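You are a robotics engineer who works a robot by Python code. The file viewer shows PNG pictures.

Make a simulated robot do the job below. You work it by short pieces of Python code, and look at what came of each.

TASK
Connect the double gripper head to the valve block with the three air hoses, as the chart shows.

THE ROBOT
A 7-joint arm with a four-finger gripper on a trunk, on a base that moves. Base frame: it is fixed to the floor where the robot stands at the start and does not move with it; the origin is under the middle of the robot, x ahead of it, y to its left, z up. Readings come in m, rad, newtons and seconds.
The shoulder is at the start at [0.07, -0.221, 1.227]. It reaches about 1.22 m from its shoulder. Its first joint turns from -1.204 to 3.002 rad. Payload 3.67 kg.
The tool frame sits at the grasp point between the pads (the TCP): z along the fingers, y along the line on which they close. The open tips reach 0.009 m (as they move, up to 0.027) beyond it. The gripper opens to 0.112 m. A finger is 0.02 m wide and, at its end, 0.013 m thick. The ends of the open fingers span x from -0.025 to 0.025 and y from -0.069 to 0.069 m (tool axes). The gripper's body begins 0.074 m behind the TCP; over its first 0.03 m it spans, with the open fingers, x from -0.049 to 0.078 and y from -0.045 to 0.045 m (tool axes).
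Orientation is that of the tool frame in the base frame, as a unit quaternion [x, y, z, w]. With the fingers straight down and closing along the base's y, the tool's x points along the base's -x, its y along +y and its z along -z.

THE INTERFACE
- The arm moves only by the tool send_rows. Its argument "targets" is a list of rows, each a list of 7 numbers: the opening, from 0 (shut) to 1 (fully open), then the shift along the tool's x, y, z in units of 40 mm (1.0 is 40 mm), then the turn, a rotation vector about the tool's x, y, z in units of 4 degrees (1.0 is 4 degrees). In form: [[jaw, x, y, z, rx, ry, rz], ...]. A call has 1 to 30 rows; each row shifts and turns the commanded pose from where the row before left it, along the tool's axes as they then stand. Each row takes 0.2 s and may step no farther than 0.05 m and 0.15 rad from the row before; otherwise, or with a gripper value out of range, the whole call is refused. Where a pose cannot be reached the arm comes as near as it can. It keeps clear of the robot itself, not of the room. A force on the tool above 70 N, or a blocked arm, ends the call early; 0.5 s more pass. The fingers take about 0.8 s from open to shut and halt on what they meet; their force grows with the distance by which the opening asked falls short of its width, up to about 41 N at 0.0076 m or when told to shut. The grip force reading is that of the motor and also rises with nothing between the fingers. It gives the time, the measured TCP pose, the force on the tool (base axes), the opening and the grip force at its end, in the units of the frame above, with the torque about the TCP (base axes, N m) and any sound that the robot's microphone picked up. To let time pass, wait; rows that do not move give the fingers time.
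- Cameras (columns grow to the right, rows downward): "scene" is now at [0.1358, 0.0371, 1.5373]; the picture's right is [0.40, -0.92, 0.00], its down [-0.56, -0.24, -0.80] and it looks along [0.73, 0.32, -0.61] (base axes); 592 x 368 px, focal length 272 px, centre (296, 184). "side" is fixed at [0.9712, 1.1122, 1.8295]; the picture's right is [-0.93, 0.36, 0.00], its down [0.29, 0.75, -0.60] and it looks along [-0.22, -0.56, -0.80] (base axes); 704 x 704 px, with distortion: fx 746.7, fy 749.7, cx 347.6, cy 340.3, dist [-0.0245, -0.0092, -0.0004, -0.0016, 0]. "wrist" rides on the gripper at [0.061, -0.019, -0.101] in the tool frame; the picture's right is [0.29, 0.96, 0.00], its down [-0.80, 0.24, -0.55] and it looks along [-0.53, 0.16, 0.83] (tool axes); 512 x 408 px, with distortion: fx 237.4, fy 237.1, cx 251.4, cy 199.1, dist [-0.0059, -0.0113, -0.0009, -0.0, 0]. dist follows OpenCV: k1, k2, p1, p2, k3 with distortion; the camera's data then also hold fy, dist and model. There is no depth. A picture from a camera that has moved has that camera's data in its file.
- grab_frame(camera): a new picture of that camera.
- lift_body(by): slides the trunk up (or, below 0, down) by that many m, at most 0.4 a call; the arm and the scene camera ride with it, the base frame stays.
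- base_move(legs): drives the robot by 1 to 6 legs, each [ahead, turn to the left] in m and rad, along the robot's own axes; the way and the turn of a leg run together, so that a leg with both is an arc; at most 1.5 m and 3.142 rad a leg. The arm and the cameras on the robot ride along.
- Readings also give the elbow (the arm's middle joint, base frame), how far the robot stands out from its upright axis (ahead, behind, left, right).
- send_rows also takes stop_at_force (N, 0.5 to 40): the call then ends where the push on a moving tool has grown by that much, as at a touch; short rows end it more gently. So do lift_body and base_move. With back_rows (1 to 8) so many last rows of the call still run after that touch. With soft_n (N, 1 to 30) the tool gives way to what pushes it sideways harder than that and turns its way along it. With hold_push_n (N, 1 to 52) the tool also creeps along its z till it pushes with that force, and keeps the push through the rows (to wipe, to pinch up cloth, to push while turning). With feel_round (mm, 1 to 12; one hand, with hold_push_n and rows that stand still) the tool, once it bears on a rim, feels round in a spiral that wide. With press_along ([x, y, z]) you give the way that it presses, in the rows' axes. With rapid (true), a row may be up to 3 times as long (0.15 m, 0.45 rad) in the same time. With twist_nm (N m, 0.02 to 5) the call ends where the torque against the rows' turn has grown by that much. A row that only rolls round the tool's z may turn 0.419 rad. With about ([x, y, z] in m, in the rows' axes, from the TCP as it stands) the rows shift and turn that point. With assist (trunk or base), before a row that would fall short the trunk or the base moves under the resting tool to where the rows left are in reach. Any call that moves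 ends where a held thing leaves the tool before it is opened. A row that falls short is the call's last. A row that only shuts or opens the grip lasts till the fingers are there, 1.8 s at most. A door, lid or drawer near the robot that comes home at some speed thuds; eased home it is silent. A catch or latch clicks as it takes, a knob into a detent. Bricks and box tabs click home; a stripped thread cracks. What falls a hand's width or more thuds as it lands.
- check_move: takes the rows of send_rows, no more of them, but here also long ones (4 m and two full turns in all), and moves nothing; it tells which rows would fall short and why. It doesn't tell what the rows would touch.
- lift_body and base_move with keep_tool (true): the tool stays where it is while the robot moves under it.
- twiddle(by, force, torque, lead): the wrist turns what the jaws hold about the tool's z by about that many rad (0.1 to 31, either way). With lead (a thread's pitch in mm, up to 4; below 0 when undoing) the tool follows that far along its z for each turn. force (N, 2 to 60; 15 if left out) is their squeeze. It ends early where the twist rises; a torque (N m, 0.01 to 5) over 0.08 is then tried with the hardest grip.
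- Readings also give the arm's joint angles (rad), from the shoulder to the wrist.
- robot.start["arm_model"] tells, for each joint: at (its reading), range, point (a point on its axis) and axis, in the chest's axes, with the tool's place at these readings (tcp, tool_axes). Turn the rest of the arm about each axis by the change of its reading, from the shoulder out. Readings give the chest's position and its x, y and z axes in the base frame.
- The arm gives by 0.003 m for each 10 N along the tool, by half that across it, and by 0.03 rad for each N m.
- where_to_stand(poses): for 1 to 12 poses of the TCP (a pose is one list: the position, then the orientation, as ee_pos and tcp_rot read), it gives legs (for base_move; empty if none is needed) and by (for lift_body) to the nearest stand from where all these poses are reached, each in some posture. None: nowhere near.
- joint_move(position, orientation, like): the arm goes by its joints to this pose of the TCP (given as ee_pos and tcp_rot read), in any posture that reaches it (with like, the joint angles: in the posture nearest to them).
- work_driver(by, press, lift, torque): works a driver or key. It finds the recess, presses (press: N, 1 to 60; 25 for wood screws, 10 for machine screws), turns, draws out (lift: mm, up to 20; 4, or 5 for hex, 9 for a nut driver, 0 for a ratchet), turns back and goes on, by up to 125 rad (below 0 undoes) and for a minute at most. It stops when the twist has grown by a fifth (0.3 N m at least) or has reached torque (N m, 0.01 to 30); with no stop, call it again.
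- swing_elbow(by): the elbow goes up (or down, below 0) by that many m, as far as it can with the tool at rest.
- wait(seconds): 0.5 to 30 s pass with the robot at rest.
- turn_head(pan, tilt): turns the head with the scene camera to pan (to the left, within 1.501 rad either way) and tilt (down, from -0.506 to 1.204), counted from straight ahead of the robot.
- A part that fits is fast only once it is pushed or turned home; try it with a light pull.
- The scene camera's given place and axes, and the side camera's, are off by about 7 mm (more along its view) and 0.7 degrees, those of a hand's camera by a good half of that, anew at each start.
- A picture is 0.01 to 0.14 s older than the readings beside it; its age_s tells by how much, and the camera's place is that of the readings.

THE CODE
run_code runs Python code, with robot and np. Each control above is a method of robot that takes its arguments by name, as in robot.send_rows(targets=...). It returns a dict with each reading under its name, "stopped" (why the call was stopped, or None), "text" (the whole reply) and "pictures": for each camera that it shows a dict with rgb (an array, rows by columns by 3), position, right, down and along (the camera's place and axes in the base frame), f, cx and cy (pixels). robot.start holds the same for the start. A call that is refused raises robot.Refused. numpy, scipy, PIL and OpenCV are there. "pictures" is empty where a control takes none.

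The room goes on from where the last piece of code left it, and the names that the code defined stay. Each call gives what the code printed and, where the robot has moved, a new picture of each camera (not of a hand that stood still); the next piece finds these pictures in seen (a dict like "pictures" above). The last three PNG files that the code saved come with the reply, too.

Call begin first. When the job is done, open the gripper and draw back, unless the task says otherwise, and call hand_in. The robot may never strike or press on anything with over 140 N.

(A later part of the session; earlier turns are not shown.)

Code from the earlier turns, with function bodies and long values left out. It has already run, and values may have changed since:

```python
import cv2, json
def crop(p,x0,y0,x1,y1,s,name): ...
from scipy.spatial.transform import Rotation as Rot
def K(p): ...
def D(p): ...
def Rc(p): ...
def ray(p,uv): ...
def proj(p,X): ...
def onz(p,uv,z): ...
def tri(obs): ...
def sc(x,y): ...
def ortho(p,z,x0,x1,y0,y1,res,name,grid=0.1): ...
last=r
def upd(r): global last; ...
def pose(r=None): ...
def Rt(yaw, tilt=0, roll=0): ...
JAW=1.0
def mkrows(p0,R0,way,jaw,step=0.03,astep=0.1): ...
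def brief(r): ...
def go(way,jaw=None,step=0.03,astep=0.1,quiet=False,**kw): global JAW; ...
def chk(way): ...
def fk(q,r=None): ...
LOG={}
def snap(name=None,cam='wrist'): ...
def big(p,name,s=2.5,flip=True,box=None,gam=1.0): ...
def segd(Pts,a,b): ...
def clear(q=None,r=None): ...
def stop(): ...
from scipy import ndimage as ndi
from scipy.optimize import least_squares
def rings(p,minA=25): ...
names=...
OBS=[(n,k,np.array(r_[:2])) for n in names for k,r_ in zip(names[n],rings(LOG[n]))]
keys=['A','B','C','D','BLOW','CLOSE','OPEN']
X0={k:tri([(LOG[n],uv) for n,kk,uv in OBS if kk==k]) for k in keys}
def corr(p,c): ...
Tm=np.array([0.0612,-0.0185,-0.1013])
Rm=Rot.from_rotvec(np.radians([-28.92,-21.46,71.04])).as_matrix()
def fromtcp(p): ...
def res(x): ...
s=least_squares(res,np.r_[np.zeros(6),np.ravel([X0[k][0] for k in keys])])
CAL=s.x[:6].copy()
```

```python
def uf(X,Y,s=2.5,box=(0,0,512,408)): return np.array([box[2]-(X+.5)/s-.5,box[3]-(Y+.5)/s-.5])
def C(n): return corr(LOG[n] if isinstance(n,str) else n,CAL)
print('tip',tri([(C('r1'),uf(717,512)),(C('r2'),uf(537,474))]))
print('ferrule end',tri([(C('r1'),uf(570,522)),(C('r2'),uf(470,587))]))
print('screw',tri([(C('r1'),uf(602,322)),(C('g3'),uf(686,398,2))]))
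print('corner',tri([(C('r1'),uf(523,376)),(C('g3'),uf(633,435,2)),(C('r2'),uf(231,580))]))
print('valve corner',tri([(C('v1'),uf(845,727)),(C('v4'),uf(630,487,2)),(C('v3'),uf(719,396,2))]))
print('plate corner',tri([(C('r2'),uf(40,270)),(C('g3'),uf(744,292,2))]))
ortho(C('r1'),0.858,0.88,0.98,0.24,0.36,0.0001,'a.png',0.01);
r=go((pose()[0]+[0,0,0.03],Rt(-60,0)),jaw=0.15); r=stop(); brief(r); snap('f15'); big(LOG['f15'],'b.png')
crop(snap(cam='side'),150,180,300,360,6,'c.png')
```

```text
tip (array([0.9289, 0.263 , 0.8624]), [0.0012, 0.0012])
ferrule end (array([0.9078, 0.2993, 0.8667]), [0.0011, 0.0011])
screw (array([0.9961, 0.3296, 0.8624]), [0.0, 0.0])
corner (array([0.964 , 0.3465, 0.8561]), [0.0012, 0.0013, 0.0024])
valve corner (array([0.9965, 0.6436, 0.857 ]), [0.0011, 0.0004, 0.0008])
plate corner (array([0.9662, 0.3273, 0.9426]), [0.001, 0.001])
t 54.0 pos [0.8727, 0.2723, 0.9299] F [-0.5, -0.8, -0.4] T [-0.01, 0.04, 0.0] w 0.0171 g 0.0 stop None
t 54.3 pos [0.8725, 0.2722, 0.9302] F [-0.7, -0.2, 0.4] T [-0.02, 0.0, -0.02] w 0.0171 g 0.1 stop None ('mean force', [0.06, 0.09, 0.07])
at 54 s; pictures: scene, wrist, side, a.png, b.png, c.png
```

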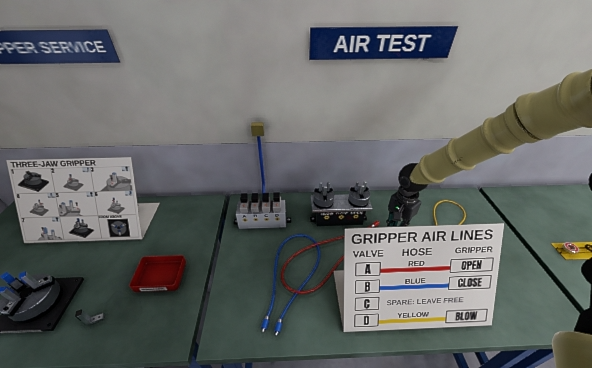

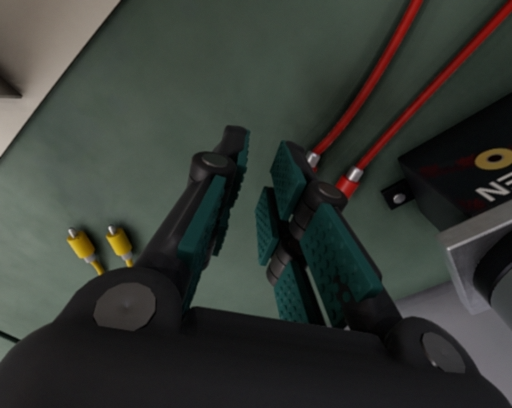

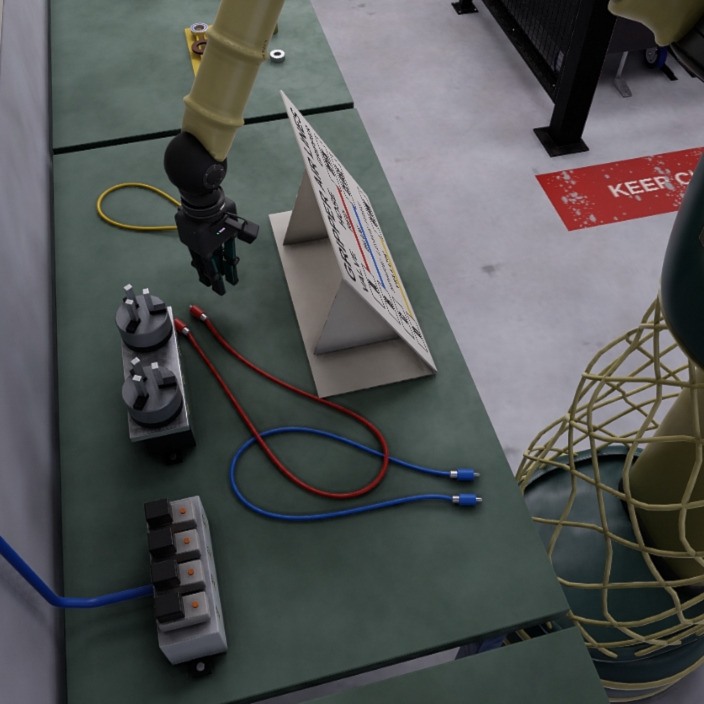

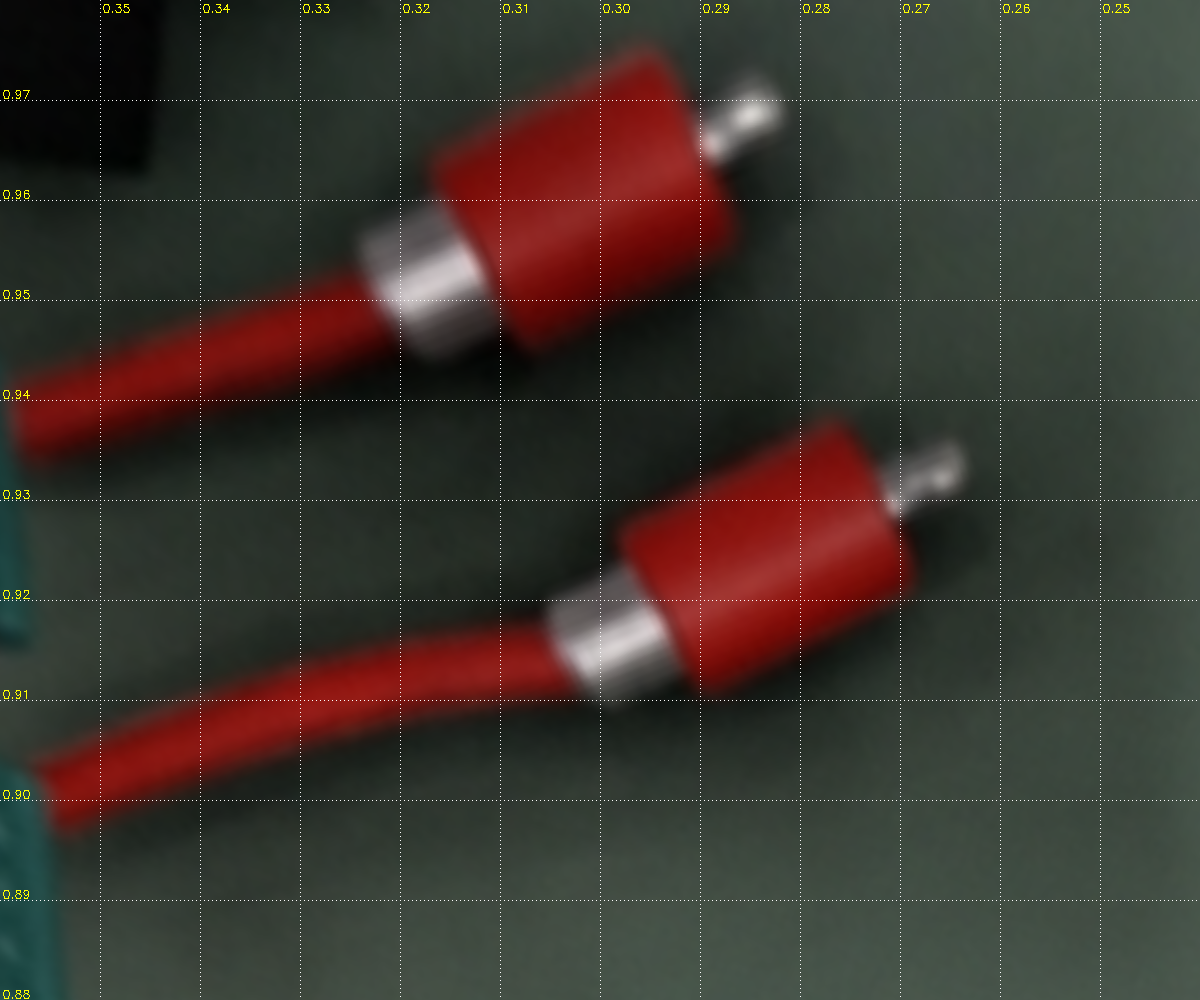

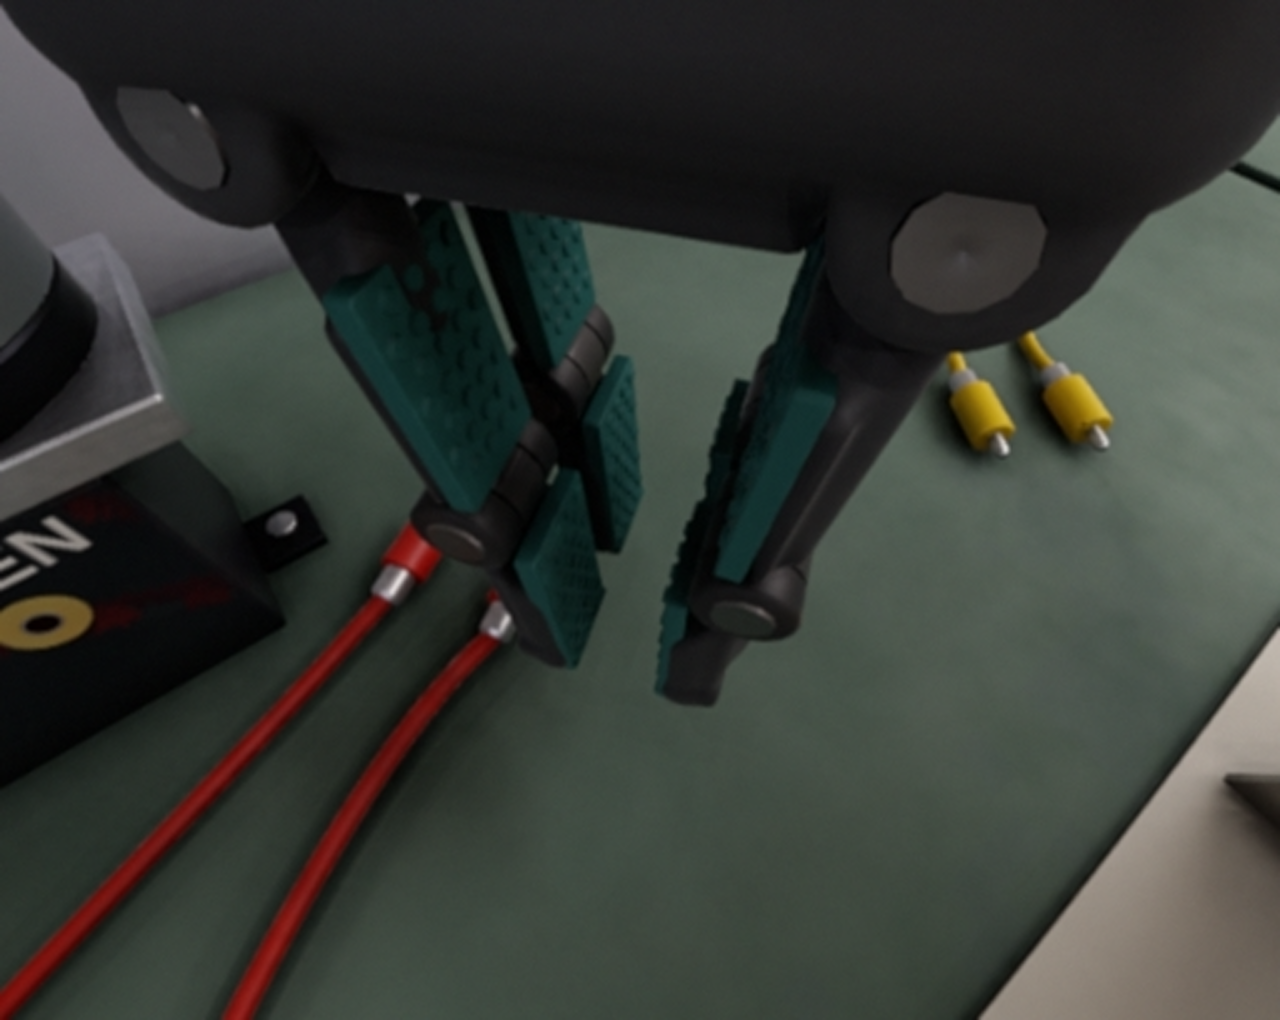

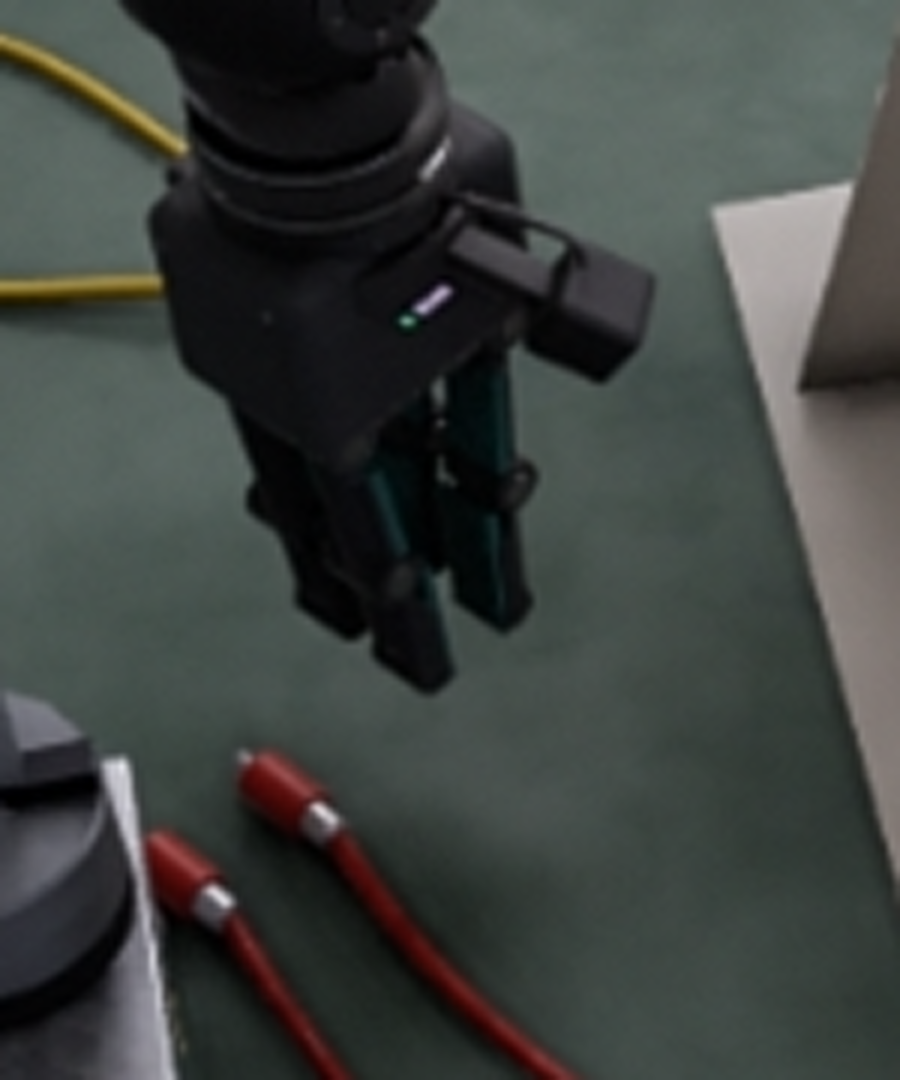

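```python
print(last['pictures'].keys())
MS=[]
def addms(p,t,R):
    U,_,Vt=np.linalg.svd(Rc(p)); MS.append(np.r_[R.T@(p['position']-t),Rot.from_matrix(R.T@U@Vt).as_rotvec()])
for n in LOG: addms(LOG[n],*LOG[n]['tcp'])
def upd(r):
    global last; last=r
    w=r.get('pictures',{}).get('wrist')
    if w is not None and (not MS or r['ee_pos']!=upd.prev): addms(w,*rawpose(r))
    upd.prev=r['ee_pos']
    return r
upd.prev=None
def rawpose(r): return np.array(r['ee_pos'],float),Rot.from_quat(r['tcp_rot']).as_matrix()
def tcp_from_cam(w):
    m=np.mean(MS,0); U,_,Vt=np.linalg.svd(Rc(w)); R=U@Vt@Rot.from_rotvec(m[3:]).as_matrix().T
    return w['position']-R@m[:3],R
def pose(r=None):
    r=r or last
    w=r.get('pictures',{}).get('wrist')
    if w is None: w=robot.grab_frame(camera='wrist')['pictures']['wrist']
    return tcp_from_cam(w)
def ypr(R):
    M=R@np.diag([-1.,1,-1]); y,r_,t=Rot.from_matrix(M).as_euler('ZXY',degrees=True); return np.round([y,-t,r_],2)
def brief(r):
    p,R=pose(r)
    print('t',r['time_s'],'p',p,'ytr',ypr(R),'F',r['contact_force'],'T',r['ft_torque'],'w',r['gripper_width'],'g',r['grasp_force'],'stop',r['stopped'],*[ (k,r[k]) for k in r if k not in robot.start])
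r=go(((0.87,0.25,0.895),Rt(-60,0)))
r=go(((0.87,0.25,0.875),Rt(-60,0)),step=0.001,stop_at_force=3)
print(r['text'])
r=go(((0.87,0.25,0.93),Rt(-60,0)))
print(np.mean(MS,0),np.std(MS,0),len(MS))
```

```text
dict_keys([])
t 55.5 p [0.8701 0.2483 0.8937] ytr [-60.06  -0.19  -0.34] F [-0.6, 0.2, -0.2] T [0.0, 0.01, 0.0] w 0.0171 g 0.0 stop None ("joints allow a turn about the tool's z of", [5.236, -1.396])
t 59.7 p [0.8686 0.25   0.8763] ytr [-60.18   0.04   0.07] F [1.1, 0.2, 0.7] T [0.04, 0.03, 0.0] w 0.0171 g 0.0 stop stopped in row 19: the force on the tool changed by as much as was asked; the commanded pose now lies on the row's line, as far along as the tool got ("joints allow a turn about the tool's z of", [5.236, -1.396]) ('stopped in row 19', "the force on the tool changed by as much as was asked; the commanded pose now lies on the row's line, as far along as the tool got")
time_s: 59.7
ee_pos: [0.8687, 0.2506, 0.8764]
tcp_rot: [0.501, 0.866, 0.0, 0.002]
contact_force: [1.1, 0.2, 0.7]
ft_torque: [0.04, 0.03, 0.0]
gripper_width: 0.0171
grasp_force: 0.0
joint angles: [2.021, 0.632, 0.213, 1.658, 2.128, 0.548, -1.71]
elbow: [0.6091, 0.1797, 1.4948]
joints allow a turn about the tool's z of: [5.236, -1.396]
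trunk travel left (down, up): [-0.794, 0.046]
robot x, y, heading: [0.1731, 0.7354, -0.061]
stands out: [0.791, 0.28, 0.3, 0.613]
chest position: [0.1736, 0.7292, 1.3457]
chest axes: [[0.9983, -0.059, -0.0002], [0.059, 0.9983, 0.0005], [0.0002, -0.0005, 1.0]]
head pan, tilt: [-0.101, 0.7]
stopped in row 19: the force on the tool changed by as much as was asked; the commanded pose now lies on the row's line, as far along as the tool got
t 61.2 p [0.8688 0.2505 0.9314] ytr [-60.05   0.26   0.12] F [-0.3, 0.6, 0.3] T [-0.03, -0.03, 0.02] w 0.0171 g 0.1 stop None ("joints allow a turn about the tool's z of", [5.236, -1.396])
[ 0.0613 -0.0179 -0.1015 -0.504  -0.3749  1.2399] [0.0008 0.0011 0.0007 0.0014 0.0016 0.0011] 11
at 61 s; pictures: scene, wrist, side
```

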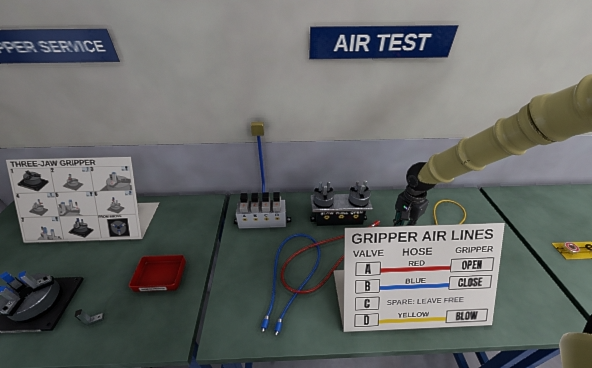

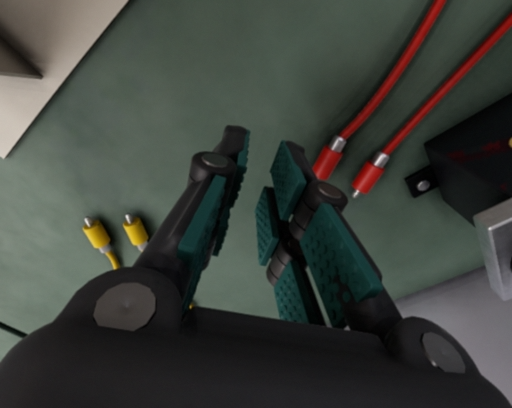

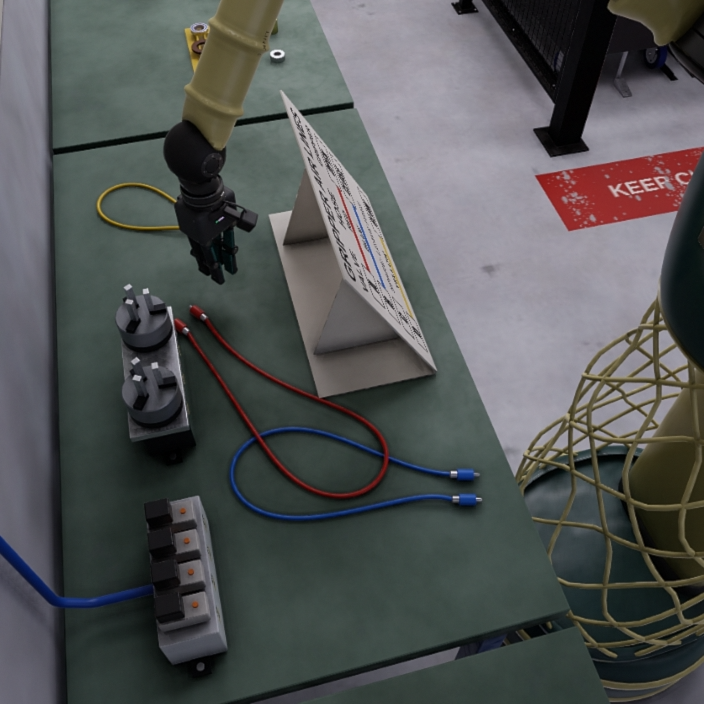

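```python
def toolcam(cal=None):
    m=np.mean(MS,0); p=dict(LOG['f15']); p['position']=m[:3]; p['right'],p['down'],p['along']=Rot.from_rotvec(m[3:]).as_matrix().T
    return corr(p,CAL if cal is None else cal)
def ony(p,uv,y):
    o,d=ray(p,uv); return o+d*(y-o[1])/d[1]
def onx(p,uv,x):
    o,d=ray(p,uv); return o+d*(x-o[0])/d[0]
for cal in (np.zeros(6),CAL):
  TC=toolcam(cal); print(TC['position'])
  for X,Y,y in [(343,575,.056),(396,498,.056),(418,463,.056),(458,405,.056),(922,742,-.056),(923,636,-.056),(928,590,-.056),(931,512,-.056)]:
    print('open',ony(TC,uf(X,Y),y),onz(TC,uf(X,Y),0.009))
  for X,Y,y in [(573,668,.0085),(604,592,.0085),(620,552,.0085),(642,490,.0085),(657,690,-.0085)]:
    print('f15',ony(TC,uf(X,Y),y),onz(TC,uf(X,Y),0.021))
```

```text
[ 0.0613 -0.0179 -0.1015]
open [0.0253 0.056  0.0015] [0.0227 0.0614 0.009 ]
open [0.0054 0.056  0.0021] [0.0017 0.0609 0.009 ]
open [-0.0044  0.056   0.0018] [-0.0091  0.0612  0.009 ]
open [-0.0237  0.056   0.0022] [-0.0292  0.0608  0.009 ]
open [ 0.0238 -0.056   0.0054] [ 0.0226 -0.0573  0.009 ]
open [ 0.0025 -0.056   0.0074] [ 0.0016 -0.0566  0.009 ]
open [-0.0072 -0.056   0.0059] [-0.0092 -0.0571  0.009 ]
open [-0.0274 -0.056   0.0062] [-0.0297 -0.057   0.009 ]
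f15 [0.0265 0.0085 0.013 ] [0.024  0.0103 0.021 ]
f15 [0.008  0.0085 0.0147] [0.0051 0.0099 0.021 ]
f15 [-0.0029  0.0085  0.0153] [-0.0061  0.0098  0.021 ]
f15 [-0.0201  0.0085  0.0137] [-0.0252  0.0102  0.021 ]
f15 [ 0.025  -0.0085  0.016 ] [ 0.0234 -0.0081  0.021 ]
[ 0.0614 -0.0207 -0.1023]
open [0.0245 0.056  0.0034] [0.0225 0.06   0.009 ]
open [0.0039 0.056  0.004 ] [0.0012 0.0596 0.009 ]
open [-0.0062  0.056   0.0036] [-0.0096  0.0599  0.009 ]
open [-0.0259  0.056   0.004 ] [-0.03    0.0596  0.009 ]
open [ 0.0261 -0.056  -0.0016] [ 0.0224 -0.0597  0.009 ]
open [ 0.006  -0.056   0.0004] [ 0.0013 -0.0589  0.009 ]
open [-0.0031 -0.056  -0.001 ] [-0.0095 -0.0595  0.009 ]
open [-0.0222 -0.056  -0.0007] [-0.0302 -0.0594  0.009 ]
f15 [0.0238 0.0085 0.0213] [0.0239 0.0084 0.021 ]
f15 [0.004  0.0085 0.0229] [0.0048 0.0081 0.021 ]
f15 [-0.0079  0.0085  0.0236] [-0.0064  0.0079  0.021 ]
f15 [-0.0263  0.0085  0.0217] [-0.0258  0.0083  0.021 ]
f15 [ 0.0173 -0.0085  0.0405] [ 0.0233 -0.0102  0.021 ]
at 61 s; pictures: none, as the robot has not moved
```

```python
ZT=0.8555
r=go([((0.88,0.36,0.95),Rt(-70,0)),((0.90,0.50,0.93),Rt(-75,0))],jaw=0.3); print(clear())
p=snap('h1'); ortho(C(p),ZT+0.004,0.78,1.02,0.33,0.66,0.0003,'a.png',0.02);
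```

```text
t 63.6 p [0.8996 0.4982 0.9308] ytr [-74.54  -0.01  -0.32] F [0.5, -0.1, -0.1] T [0.02, 0.0, 0.0] w 0.0334 g 0.0 stop None ("joints allow a turn about the tool's z of", [4.538, -2.094])
{'upper': np.float64(0.349), 'fore': np.float64(0.095), 'hand': np.float64(0.091), 'cam': np.float64(0.111)}
at 64 s; pictures: scene, wrist, side, a.png
```

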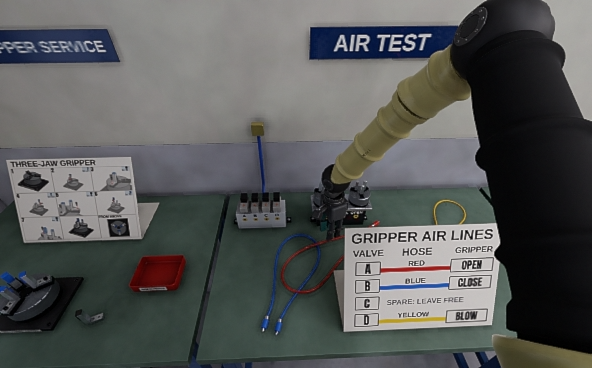

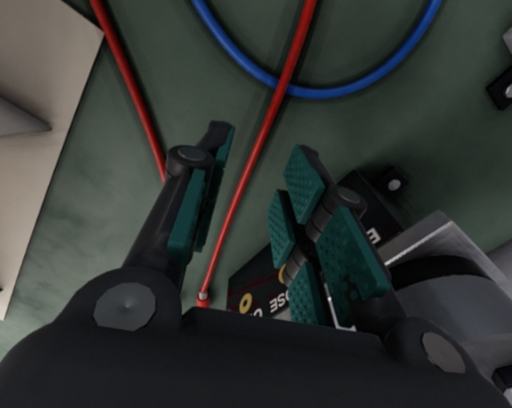

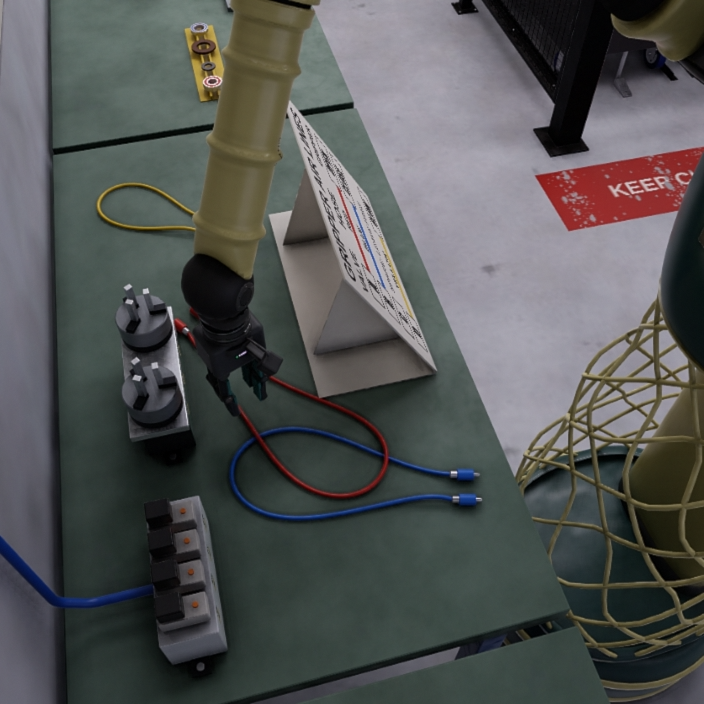

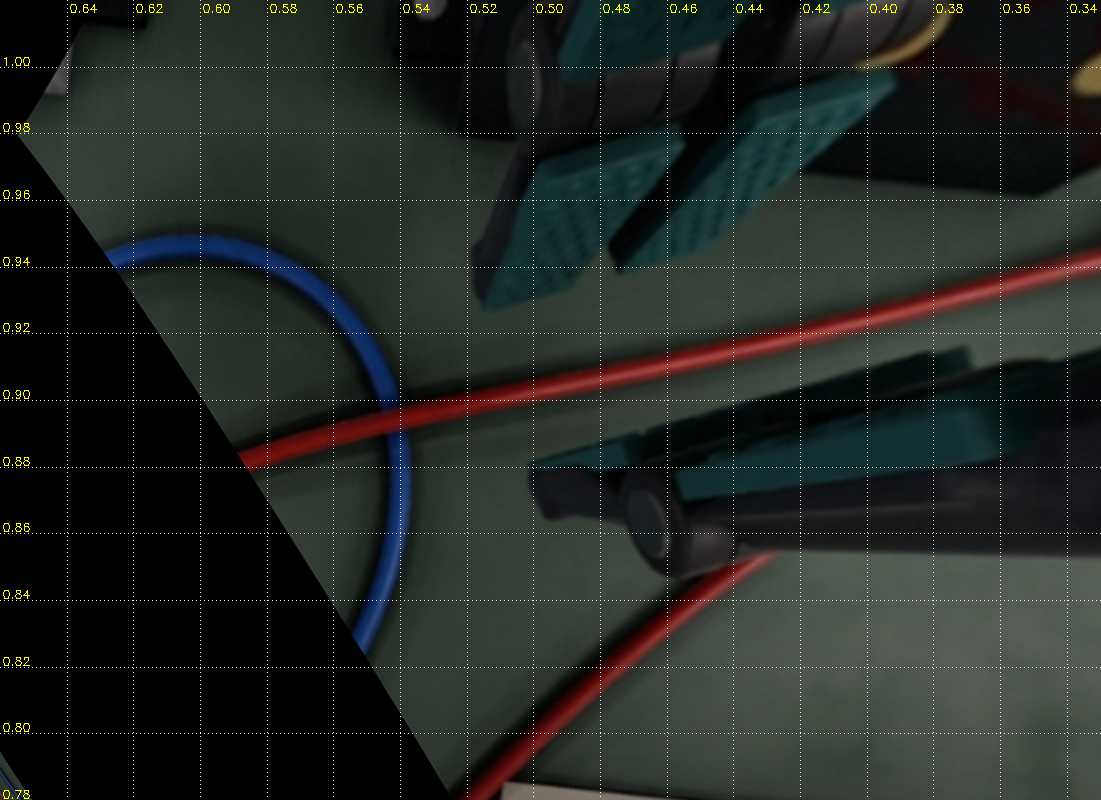

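```python
def grip(j,n=1):
    global JAW; JAW=j
    r=upd(robot.send_rows(targets=[[j,0,0,0,0,0,0]]*n)); brief(r); return r
def brief(r):
    p,R=pose(r)
    print('t',r['time_s'],'p',p,'ytr',ypr(R),'F',r['contact_force'],'T',r['ft_torque'],'w',r['gripper_width'],'g',r['grasp_force'],'stop',r['stopped'],*[ (k,r[k]) for k in r if k not in robot.start and not k.startswith('stopped') and not k.startswith('joints allow')])
r=go(((0.903,0.495,0.892),Rt(-79,0)),jaw=0.17)
r=go(((0.903,0.495,0.878),Rt(-79,0)),step=0.004,stop_at_force=4)
grip(0.02)
r=go(((0.895,0.51,0.93),Rt(-79,0)),step=0.01)
```

```text
t 65.2 p [0.9039 0.4964 0.8924] ytr [-79.2   -0.29   0.03] F [-0.2, -0.2, -0.3] T [-0.02, 0.0, -0.01] w 0.019 g 0.1 stop None
t 66.8 p [0.9036 0.4952 0.8789] ytr [-79.23  -0.07   0.06] F [-0.5, 0.5, 0.1] T [-0.02, 0.04, 0.0] w 0.019 g 0.0 stop stopped in row 4: the force on the tool changed by as much as was asked; the commanded pose now lies on the row's line, as far along as the tool got
t 67.5 p [0.9039 0.4948 0.8785] ytr [-79.23  -0.09   0.04] F [0.7, 0.4, 0.9] T [0.02, 0.01, -0.04] w 0.0055 g 12.1 stop None ('mean force', [-0.26, 0.55, 0.33])
t 69.3 p [0.895  0.512  0.9286] ytr [-78.73   0.22  -0.09] F [-0.6, -0.4, 0.2] T [0.04, 0.0, 0.01] w 0.0055 g 17.2 stop None
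at 70 s; pictures: scene, wrist, side
```

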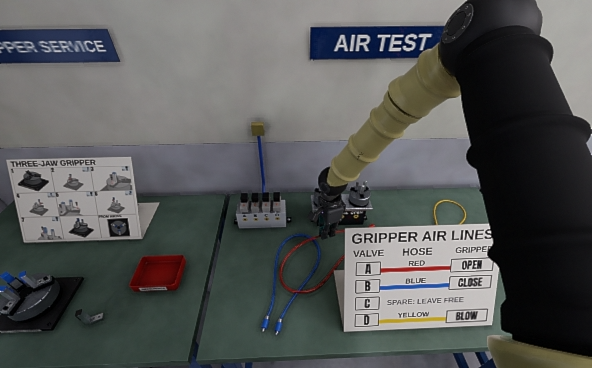

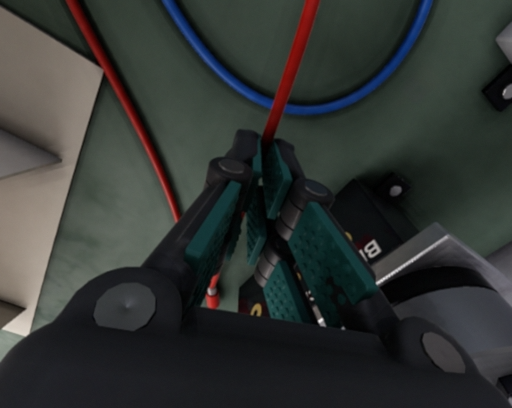

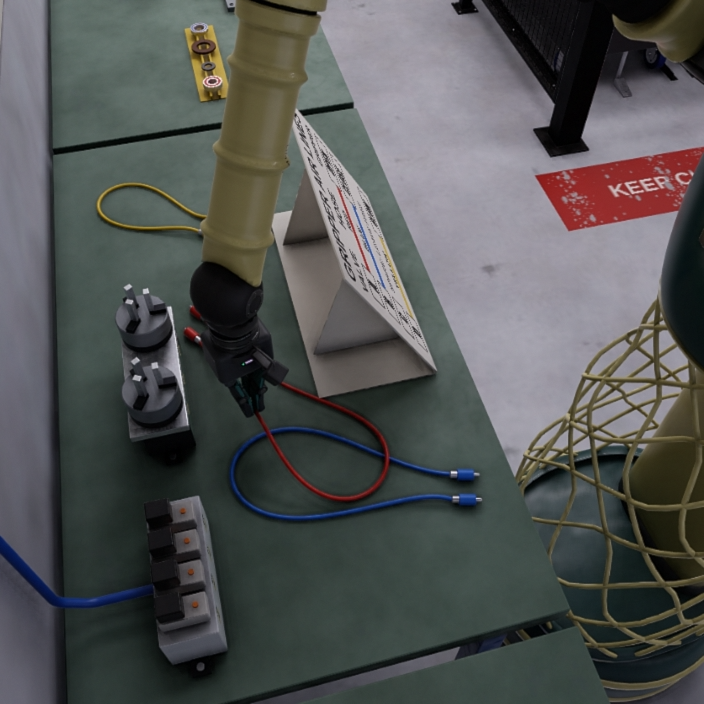

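```python
r=go([((0.87,0.57,1.00),Rt(-79,0)),((0.82,0.70,1.02),Rt(-60,0))],step=0.02); print(clear())
```

```text
t 73.0 p [0.8228 0.6999 1.0197] ytr [-60.23   0.29   0.25] F [-1.2, -0.5, -0.3] T [0.02, 0.04, 0.04] w 0.0055 g 17.4 stop None
{'upper': np.float64(0.409), 'fore': np.float64(0.173), 'hand': np.float64(0.132), 'cam': np.float64(0.187)}
at 73 s; pictures: scene, wrist, side
```

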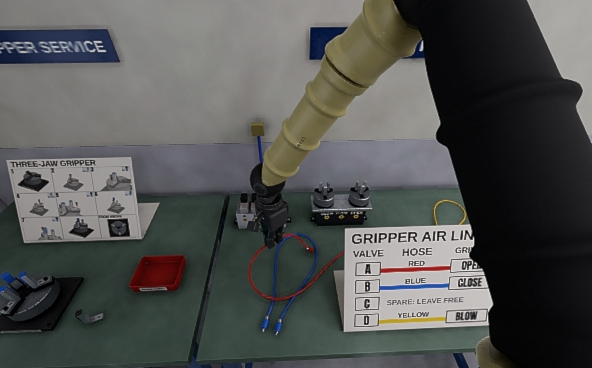

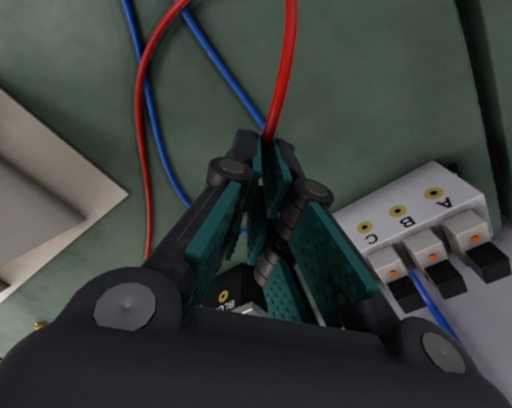

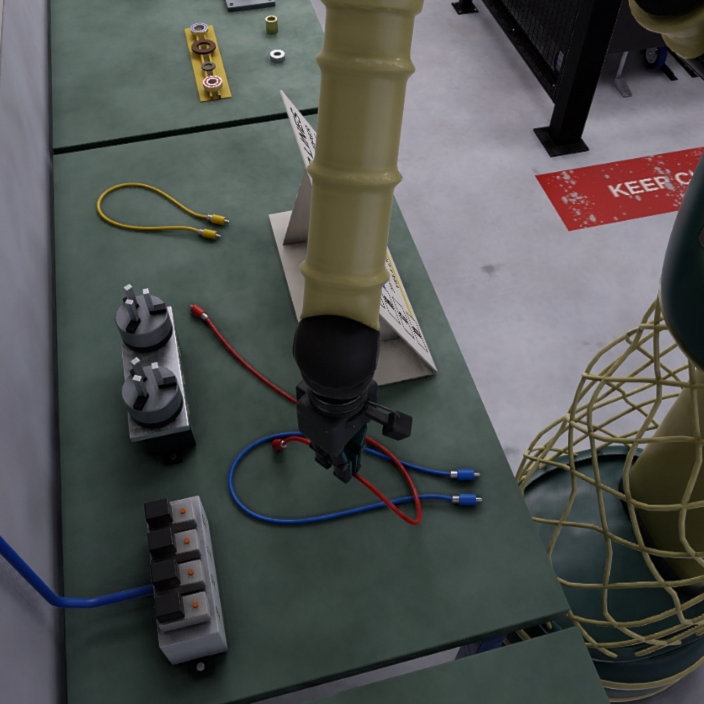

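```python
r=go([((0.77,0.82,1.02),Rt(-20,0)),((0.73,0.84,0.96),Rt(-12,0)),((0.68,0.845,0.89),Rt(-12,0))],step=0.015); print(clear())
```

```text
t 77.6 p [0.6777 0.846  0.8892] ytr [-11.89  -0.22   0.04] F [-0.3, 0.2, -0.6] T [0.01, 0.02, -0.01] w 0.0055 g 16.5 stop None
{'upper': np.float64(0.324), 'fore': np.float64(0.221), 'hand': np.float64(0.25), 'cam': np.float64(0.272)}
at 78 s; pictures: scene, wrist, side
```

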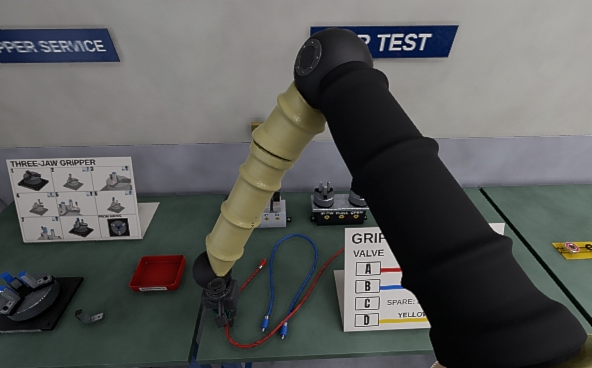

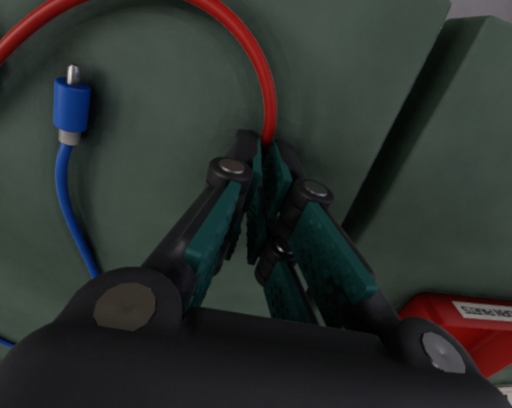

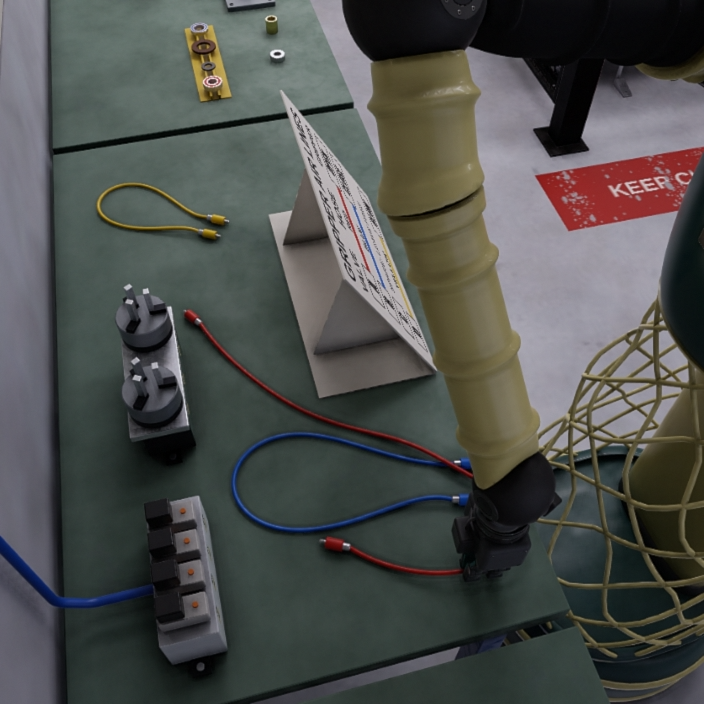

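```python
r=go([((0.68,0.845,0.97),Rt(0,0)),((0.685,0.85,0.97),Rt(14,0)),((0.665,0.845,0.882),Rt(12,0))],step=0.015)
grip(0.2)
r=go([((0.665,0.845,0.97),Rt(12,0))],step=0.02)
r=go([((0.70,0.80,1.05),Rt(30,0))],jaw=1.0); print(r['joint angles'],r["joints allow a turn about the tool's z of"] if "joints allow a turn about the tool's z of" in r else '')
```

```text
t 81.4 p [0.665  0.8453 0.8838] ytr [12.06 -0.26 -0.05] F [-0.1, 0.4, -0.8] T [-0.03, 0.02, 0.0] w 0.0055 g 17.1 stop None
t 82.3 p [0.6648 0.8453 0.8837] ytr [12.08 -0.3  -0.04] F [-0.1, -0.2, 0.1] T [0.0, -0.03, -0.01] w 0.0219 g 0.1 stop None ('mean force', [0.16, -0.08, -0.15])
t 83.7 p [0.6651 0.8435 0.9689] ytr [12.03  0.42 -0.25] F [0.1, 0.4, -0.7] T [0.01, 0.01, 0.0] w 0.0219 g 0.0 stop None
t 85.0 p [0.7007 0.7995 1.0528] ytr [29.9  -0.04  0.64] F [0.2, -0.2, -0.4] T [0.0, 0.02, 0.01] w 0.1118 g 0.0 stop None
[2.124, 0.119, 0.874, 2.105, 1.854, 0.798, -2.054] [2.967, -0.873]
at 85 s; pictures: scene, wrist, side
```

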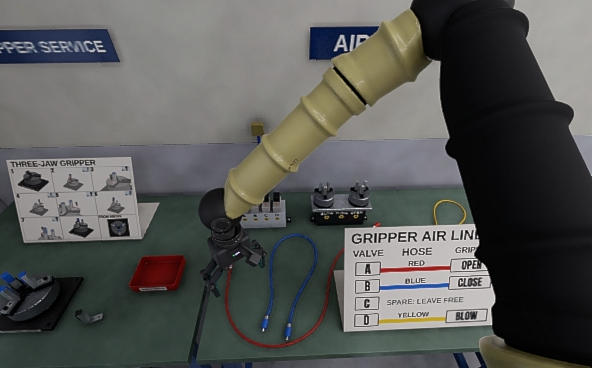

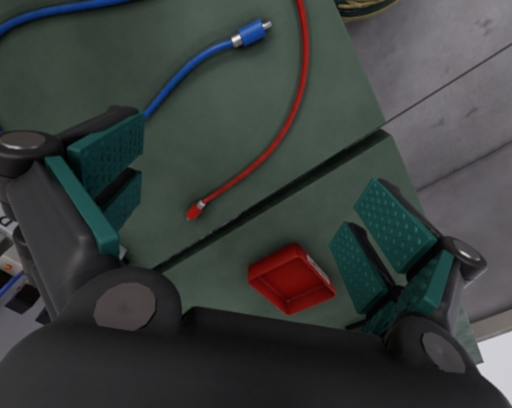

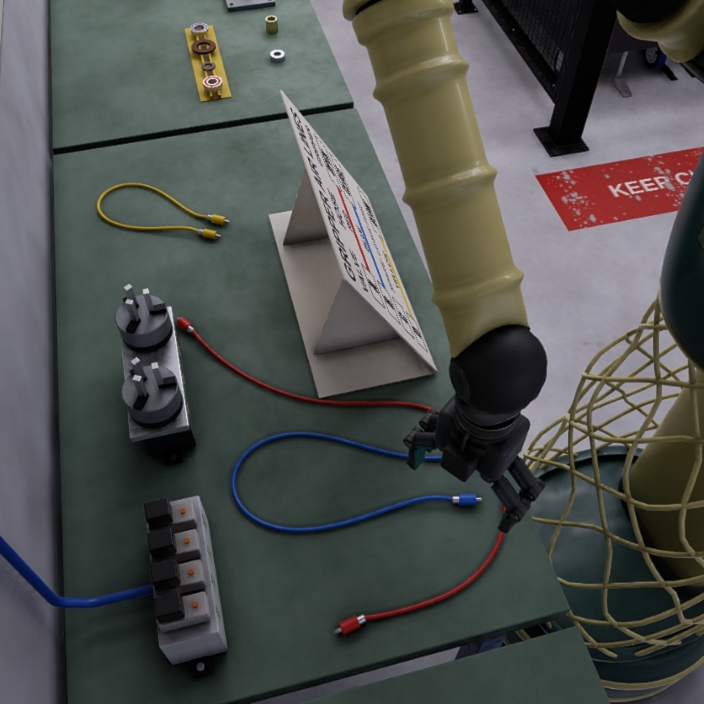

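```python
r=go([((0.90,0.66,1.0),Rt(-96,0))],jaw=0.3); print(clear(), r['joint angles'])
r=go([((0.92,0.655,0.94),Rt(-96,0))]); print(clear())
p=snap('h2'); ortho(C(p),ZT+0.003,0.80,1.02,0.50,0.80,0.0003,'a.png',0.02);
def top(name='b.png'):
    p=snap(cam='side'); ortho(p,0.853,0.5,1.15,-0.15,1.0,0.001,name); return p
top();
```

```text
t 89.8 p [0.8993 0.6608 0.999 ] ytr [-95.81  -0.02   0.24] F [0.6, -0.4, -0.5] T [0.04, 0.05, 0.0] w 0.0335 g 0.0 stop None
{'upper': np.float64(0.373), 'fore': np.float64(0.167), 'hand': np.float64(0.144), 'cam': np.float64(0.209)} [2.129, 0.101, 0.492, 1.751, 2.278, 0.635, -0.578]
t 91.4 p [0.9188 0.6527 0.9397] ytr [-96.32   0.07   0.18] F [0.5, -0.8, 0.0] T [0.01, 0.03, -0.04] w 0.0335 g 0.1 stop None
{'upper': np.float64(0.335), 'fore': np.float64(0.142), 'hand': np.float64(0.155), 'cam': np.float64(0.227)}
at 91 s; pictures: scene, wrist, side, a.png, b.png
```

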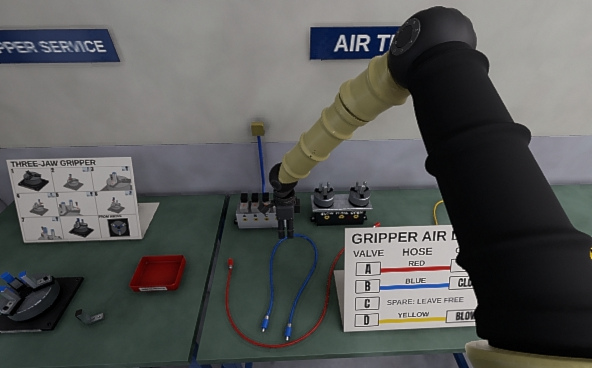

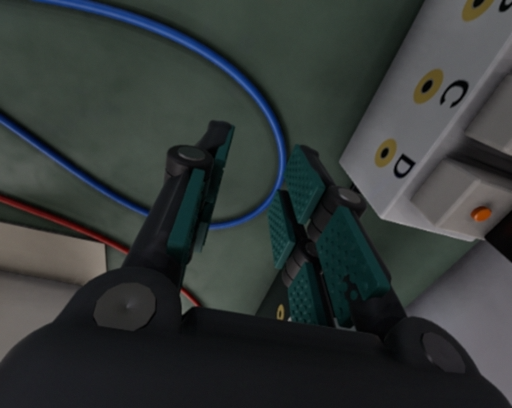

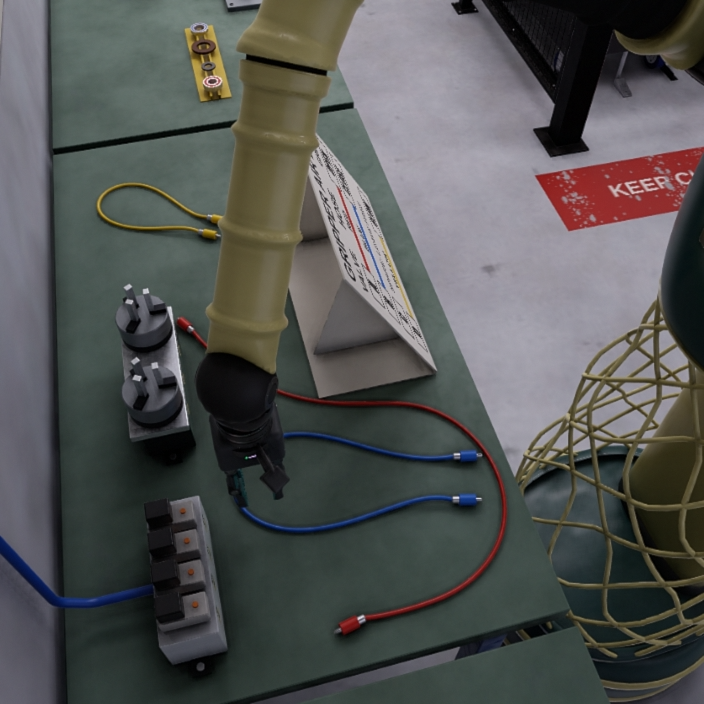

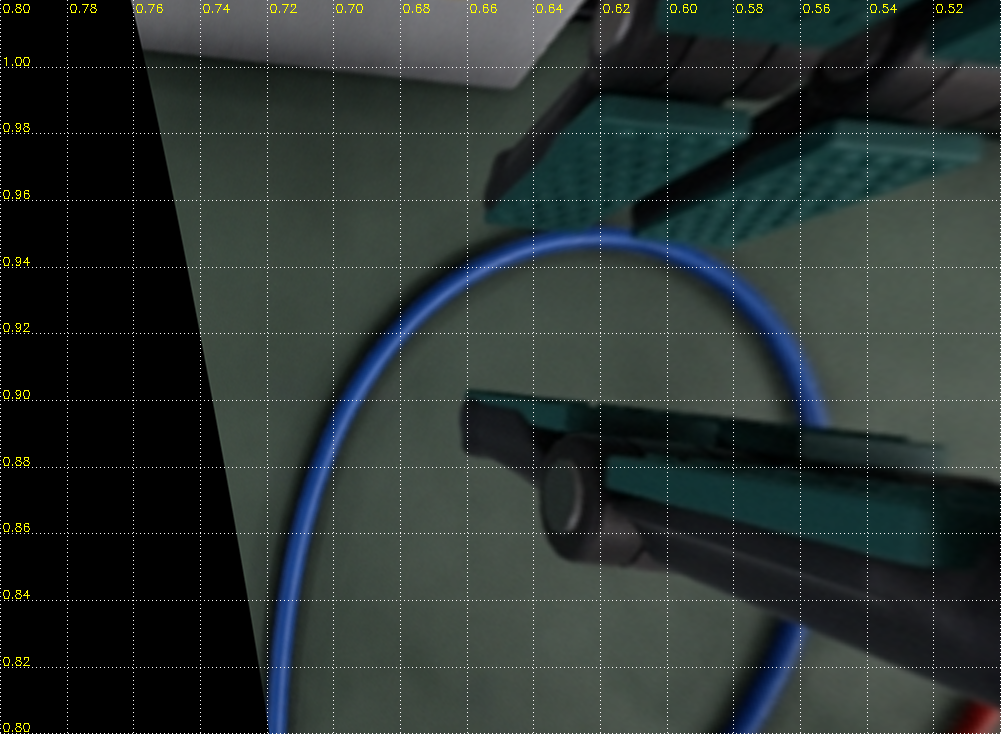

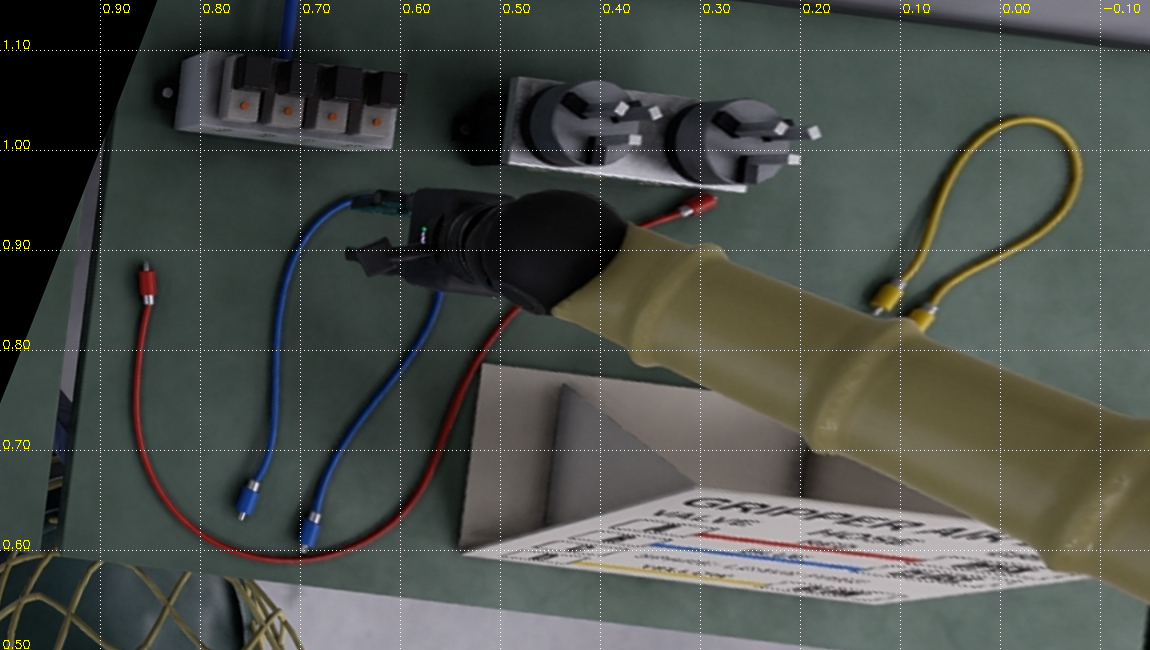

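```python
r=go(((0.946,0.615,0.90),Rt(-92,0)),jaw=0.17)
r=go(((0.946,0.615,0.8785),Rt(-92,0)),step=0.004,stop_at_force=5)
grip(0.015)
r=go([((0.93,0.625,0.96),Rt(-92,0)),((0.86,0.68,1.10),Rt(-92,0)),((0.78,0.73,1.21),Rt(-92,0))],step=0.015); print(clear(),r['joint angles'])
```

```text
t 92.5 p [0.9472 0.6148 0.899 ] ytr [-92.    -0.02  -0.29] F [0.6, -0.5, 0.0] T [0.0, -0.02, 0.0] w 0.0197 g 0.1 stop None
t 94.2 p [0.946  0.6164 0.8792] ytr [-92.1    0.14   0.22] F [-0.8, 0.8, -0.1] T [0.0, -0.01, -0.03] w 0.0197 g 0.1 stop None
t 94.7 p [0.9462 0.6162 0.879 ] ytr [-92.1    0.12   0.2 ] F [-0.4, 0.5, 0.6] T [-0.02, 0.02, -0.02] w 0.0036 g 41.0 stop None ('mean force', [0.1, -0.09, 0.06])
t 101.0 p [0.7811 0.729  1.2114] ytr [-91.51   0.08  -0.2 ] F [-0.2, -0.8, -0.4] T [-0.04, -0.03, 0.01] w 0.0036 g 41.2 stop None
{'upper': np.float64(0.467), 'fore': np.float64(0.322), 'hand': np.float64(0.208), 'cam': np.float64(0.297)} [2.489, 0.154, 0.7, 2.004, 2.421, 0.826, -0.538]
at 101 s; pictures: scene, wrist, side
```

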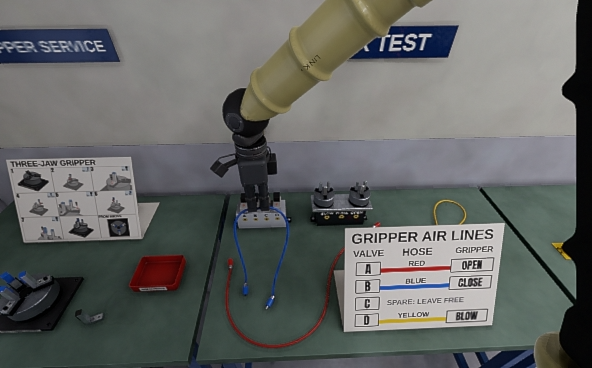

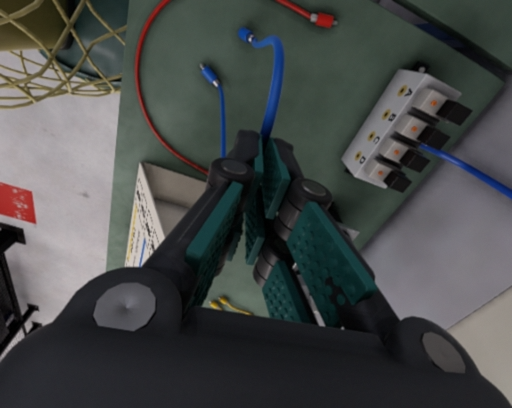

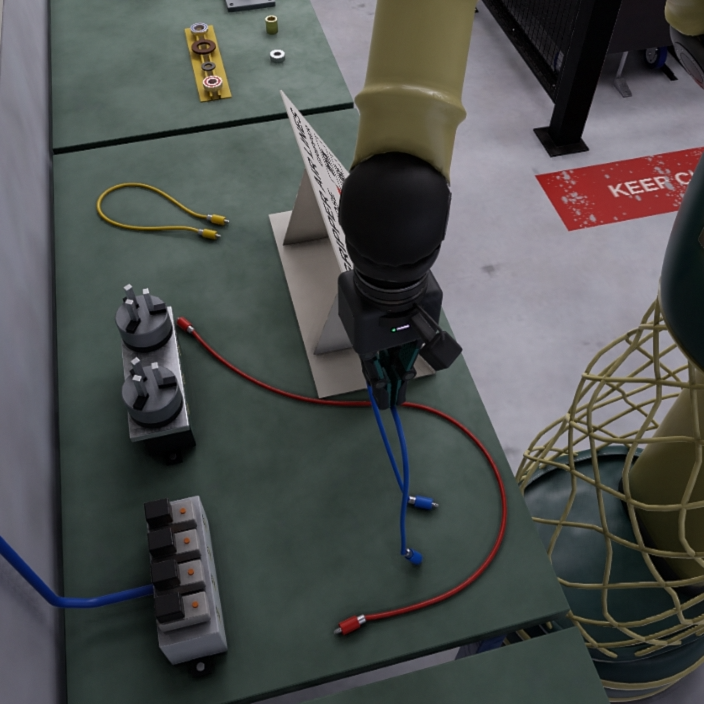

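```python
r=go([((0.80,0.72,1.275),Rt(-92,0))],step=0.015)
w=[((0.80,0.72,1.275),Rt(y,0)) for y in (-150,-210,-285)]
chk(w)
r=go(w,astep=0.08); print(clear(),r['joint angles'])
```

```text
t 103.9 p [0.7985 0.7215 1.2747] ytr [-91.97   0.05  -0.19] F [0.3, 1.0, -0.4] T [0.01, -0.01, -0.02] w 0.0036 g 41.0 stop None
every row is in reach
t 114.6 p [0.8005 0.7206 1.2735] ytr [74.64 -0.22  0.03] F [-0.8, -0.3, -0.4] T [-0.01, -0.02, -0.01] w 0.0022 g 40.7 stop None
{'upper': np.float64(0.48), 'fore': np.float64(0.374), 'hand': np.float64(0.248), 'cam': np.float64(0.259)} [2.608, 0.11, 0.632, 1.936, 2.628, 0.883, 2.648]
at 115 s; pictures: scene, wrist, side
```

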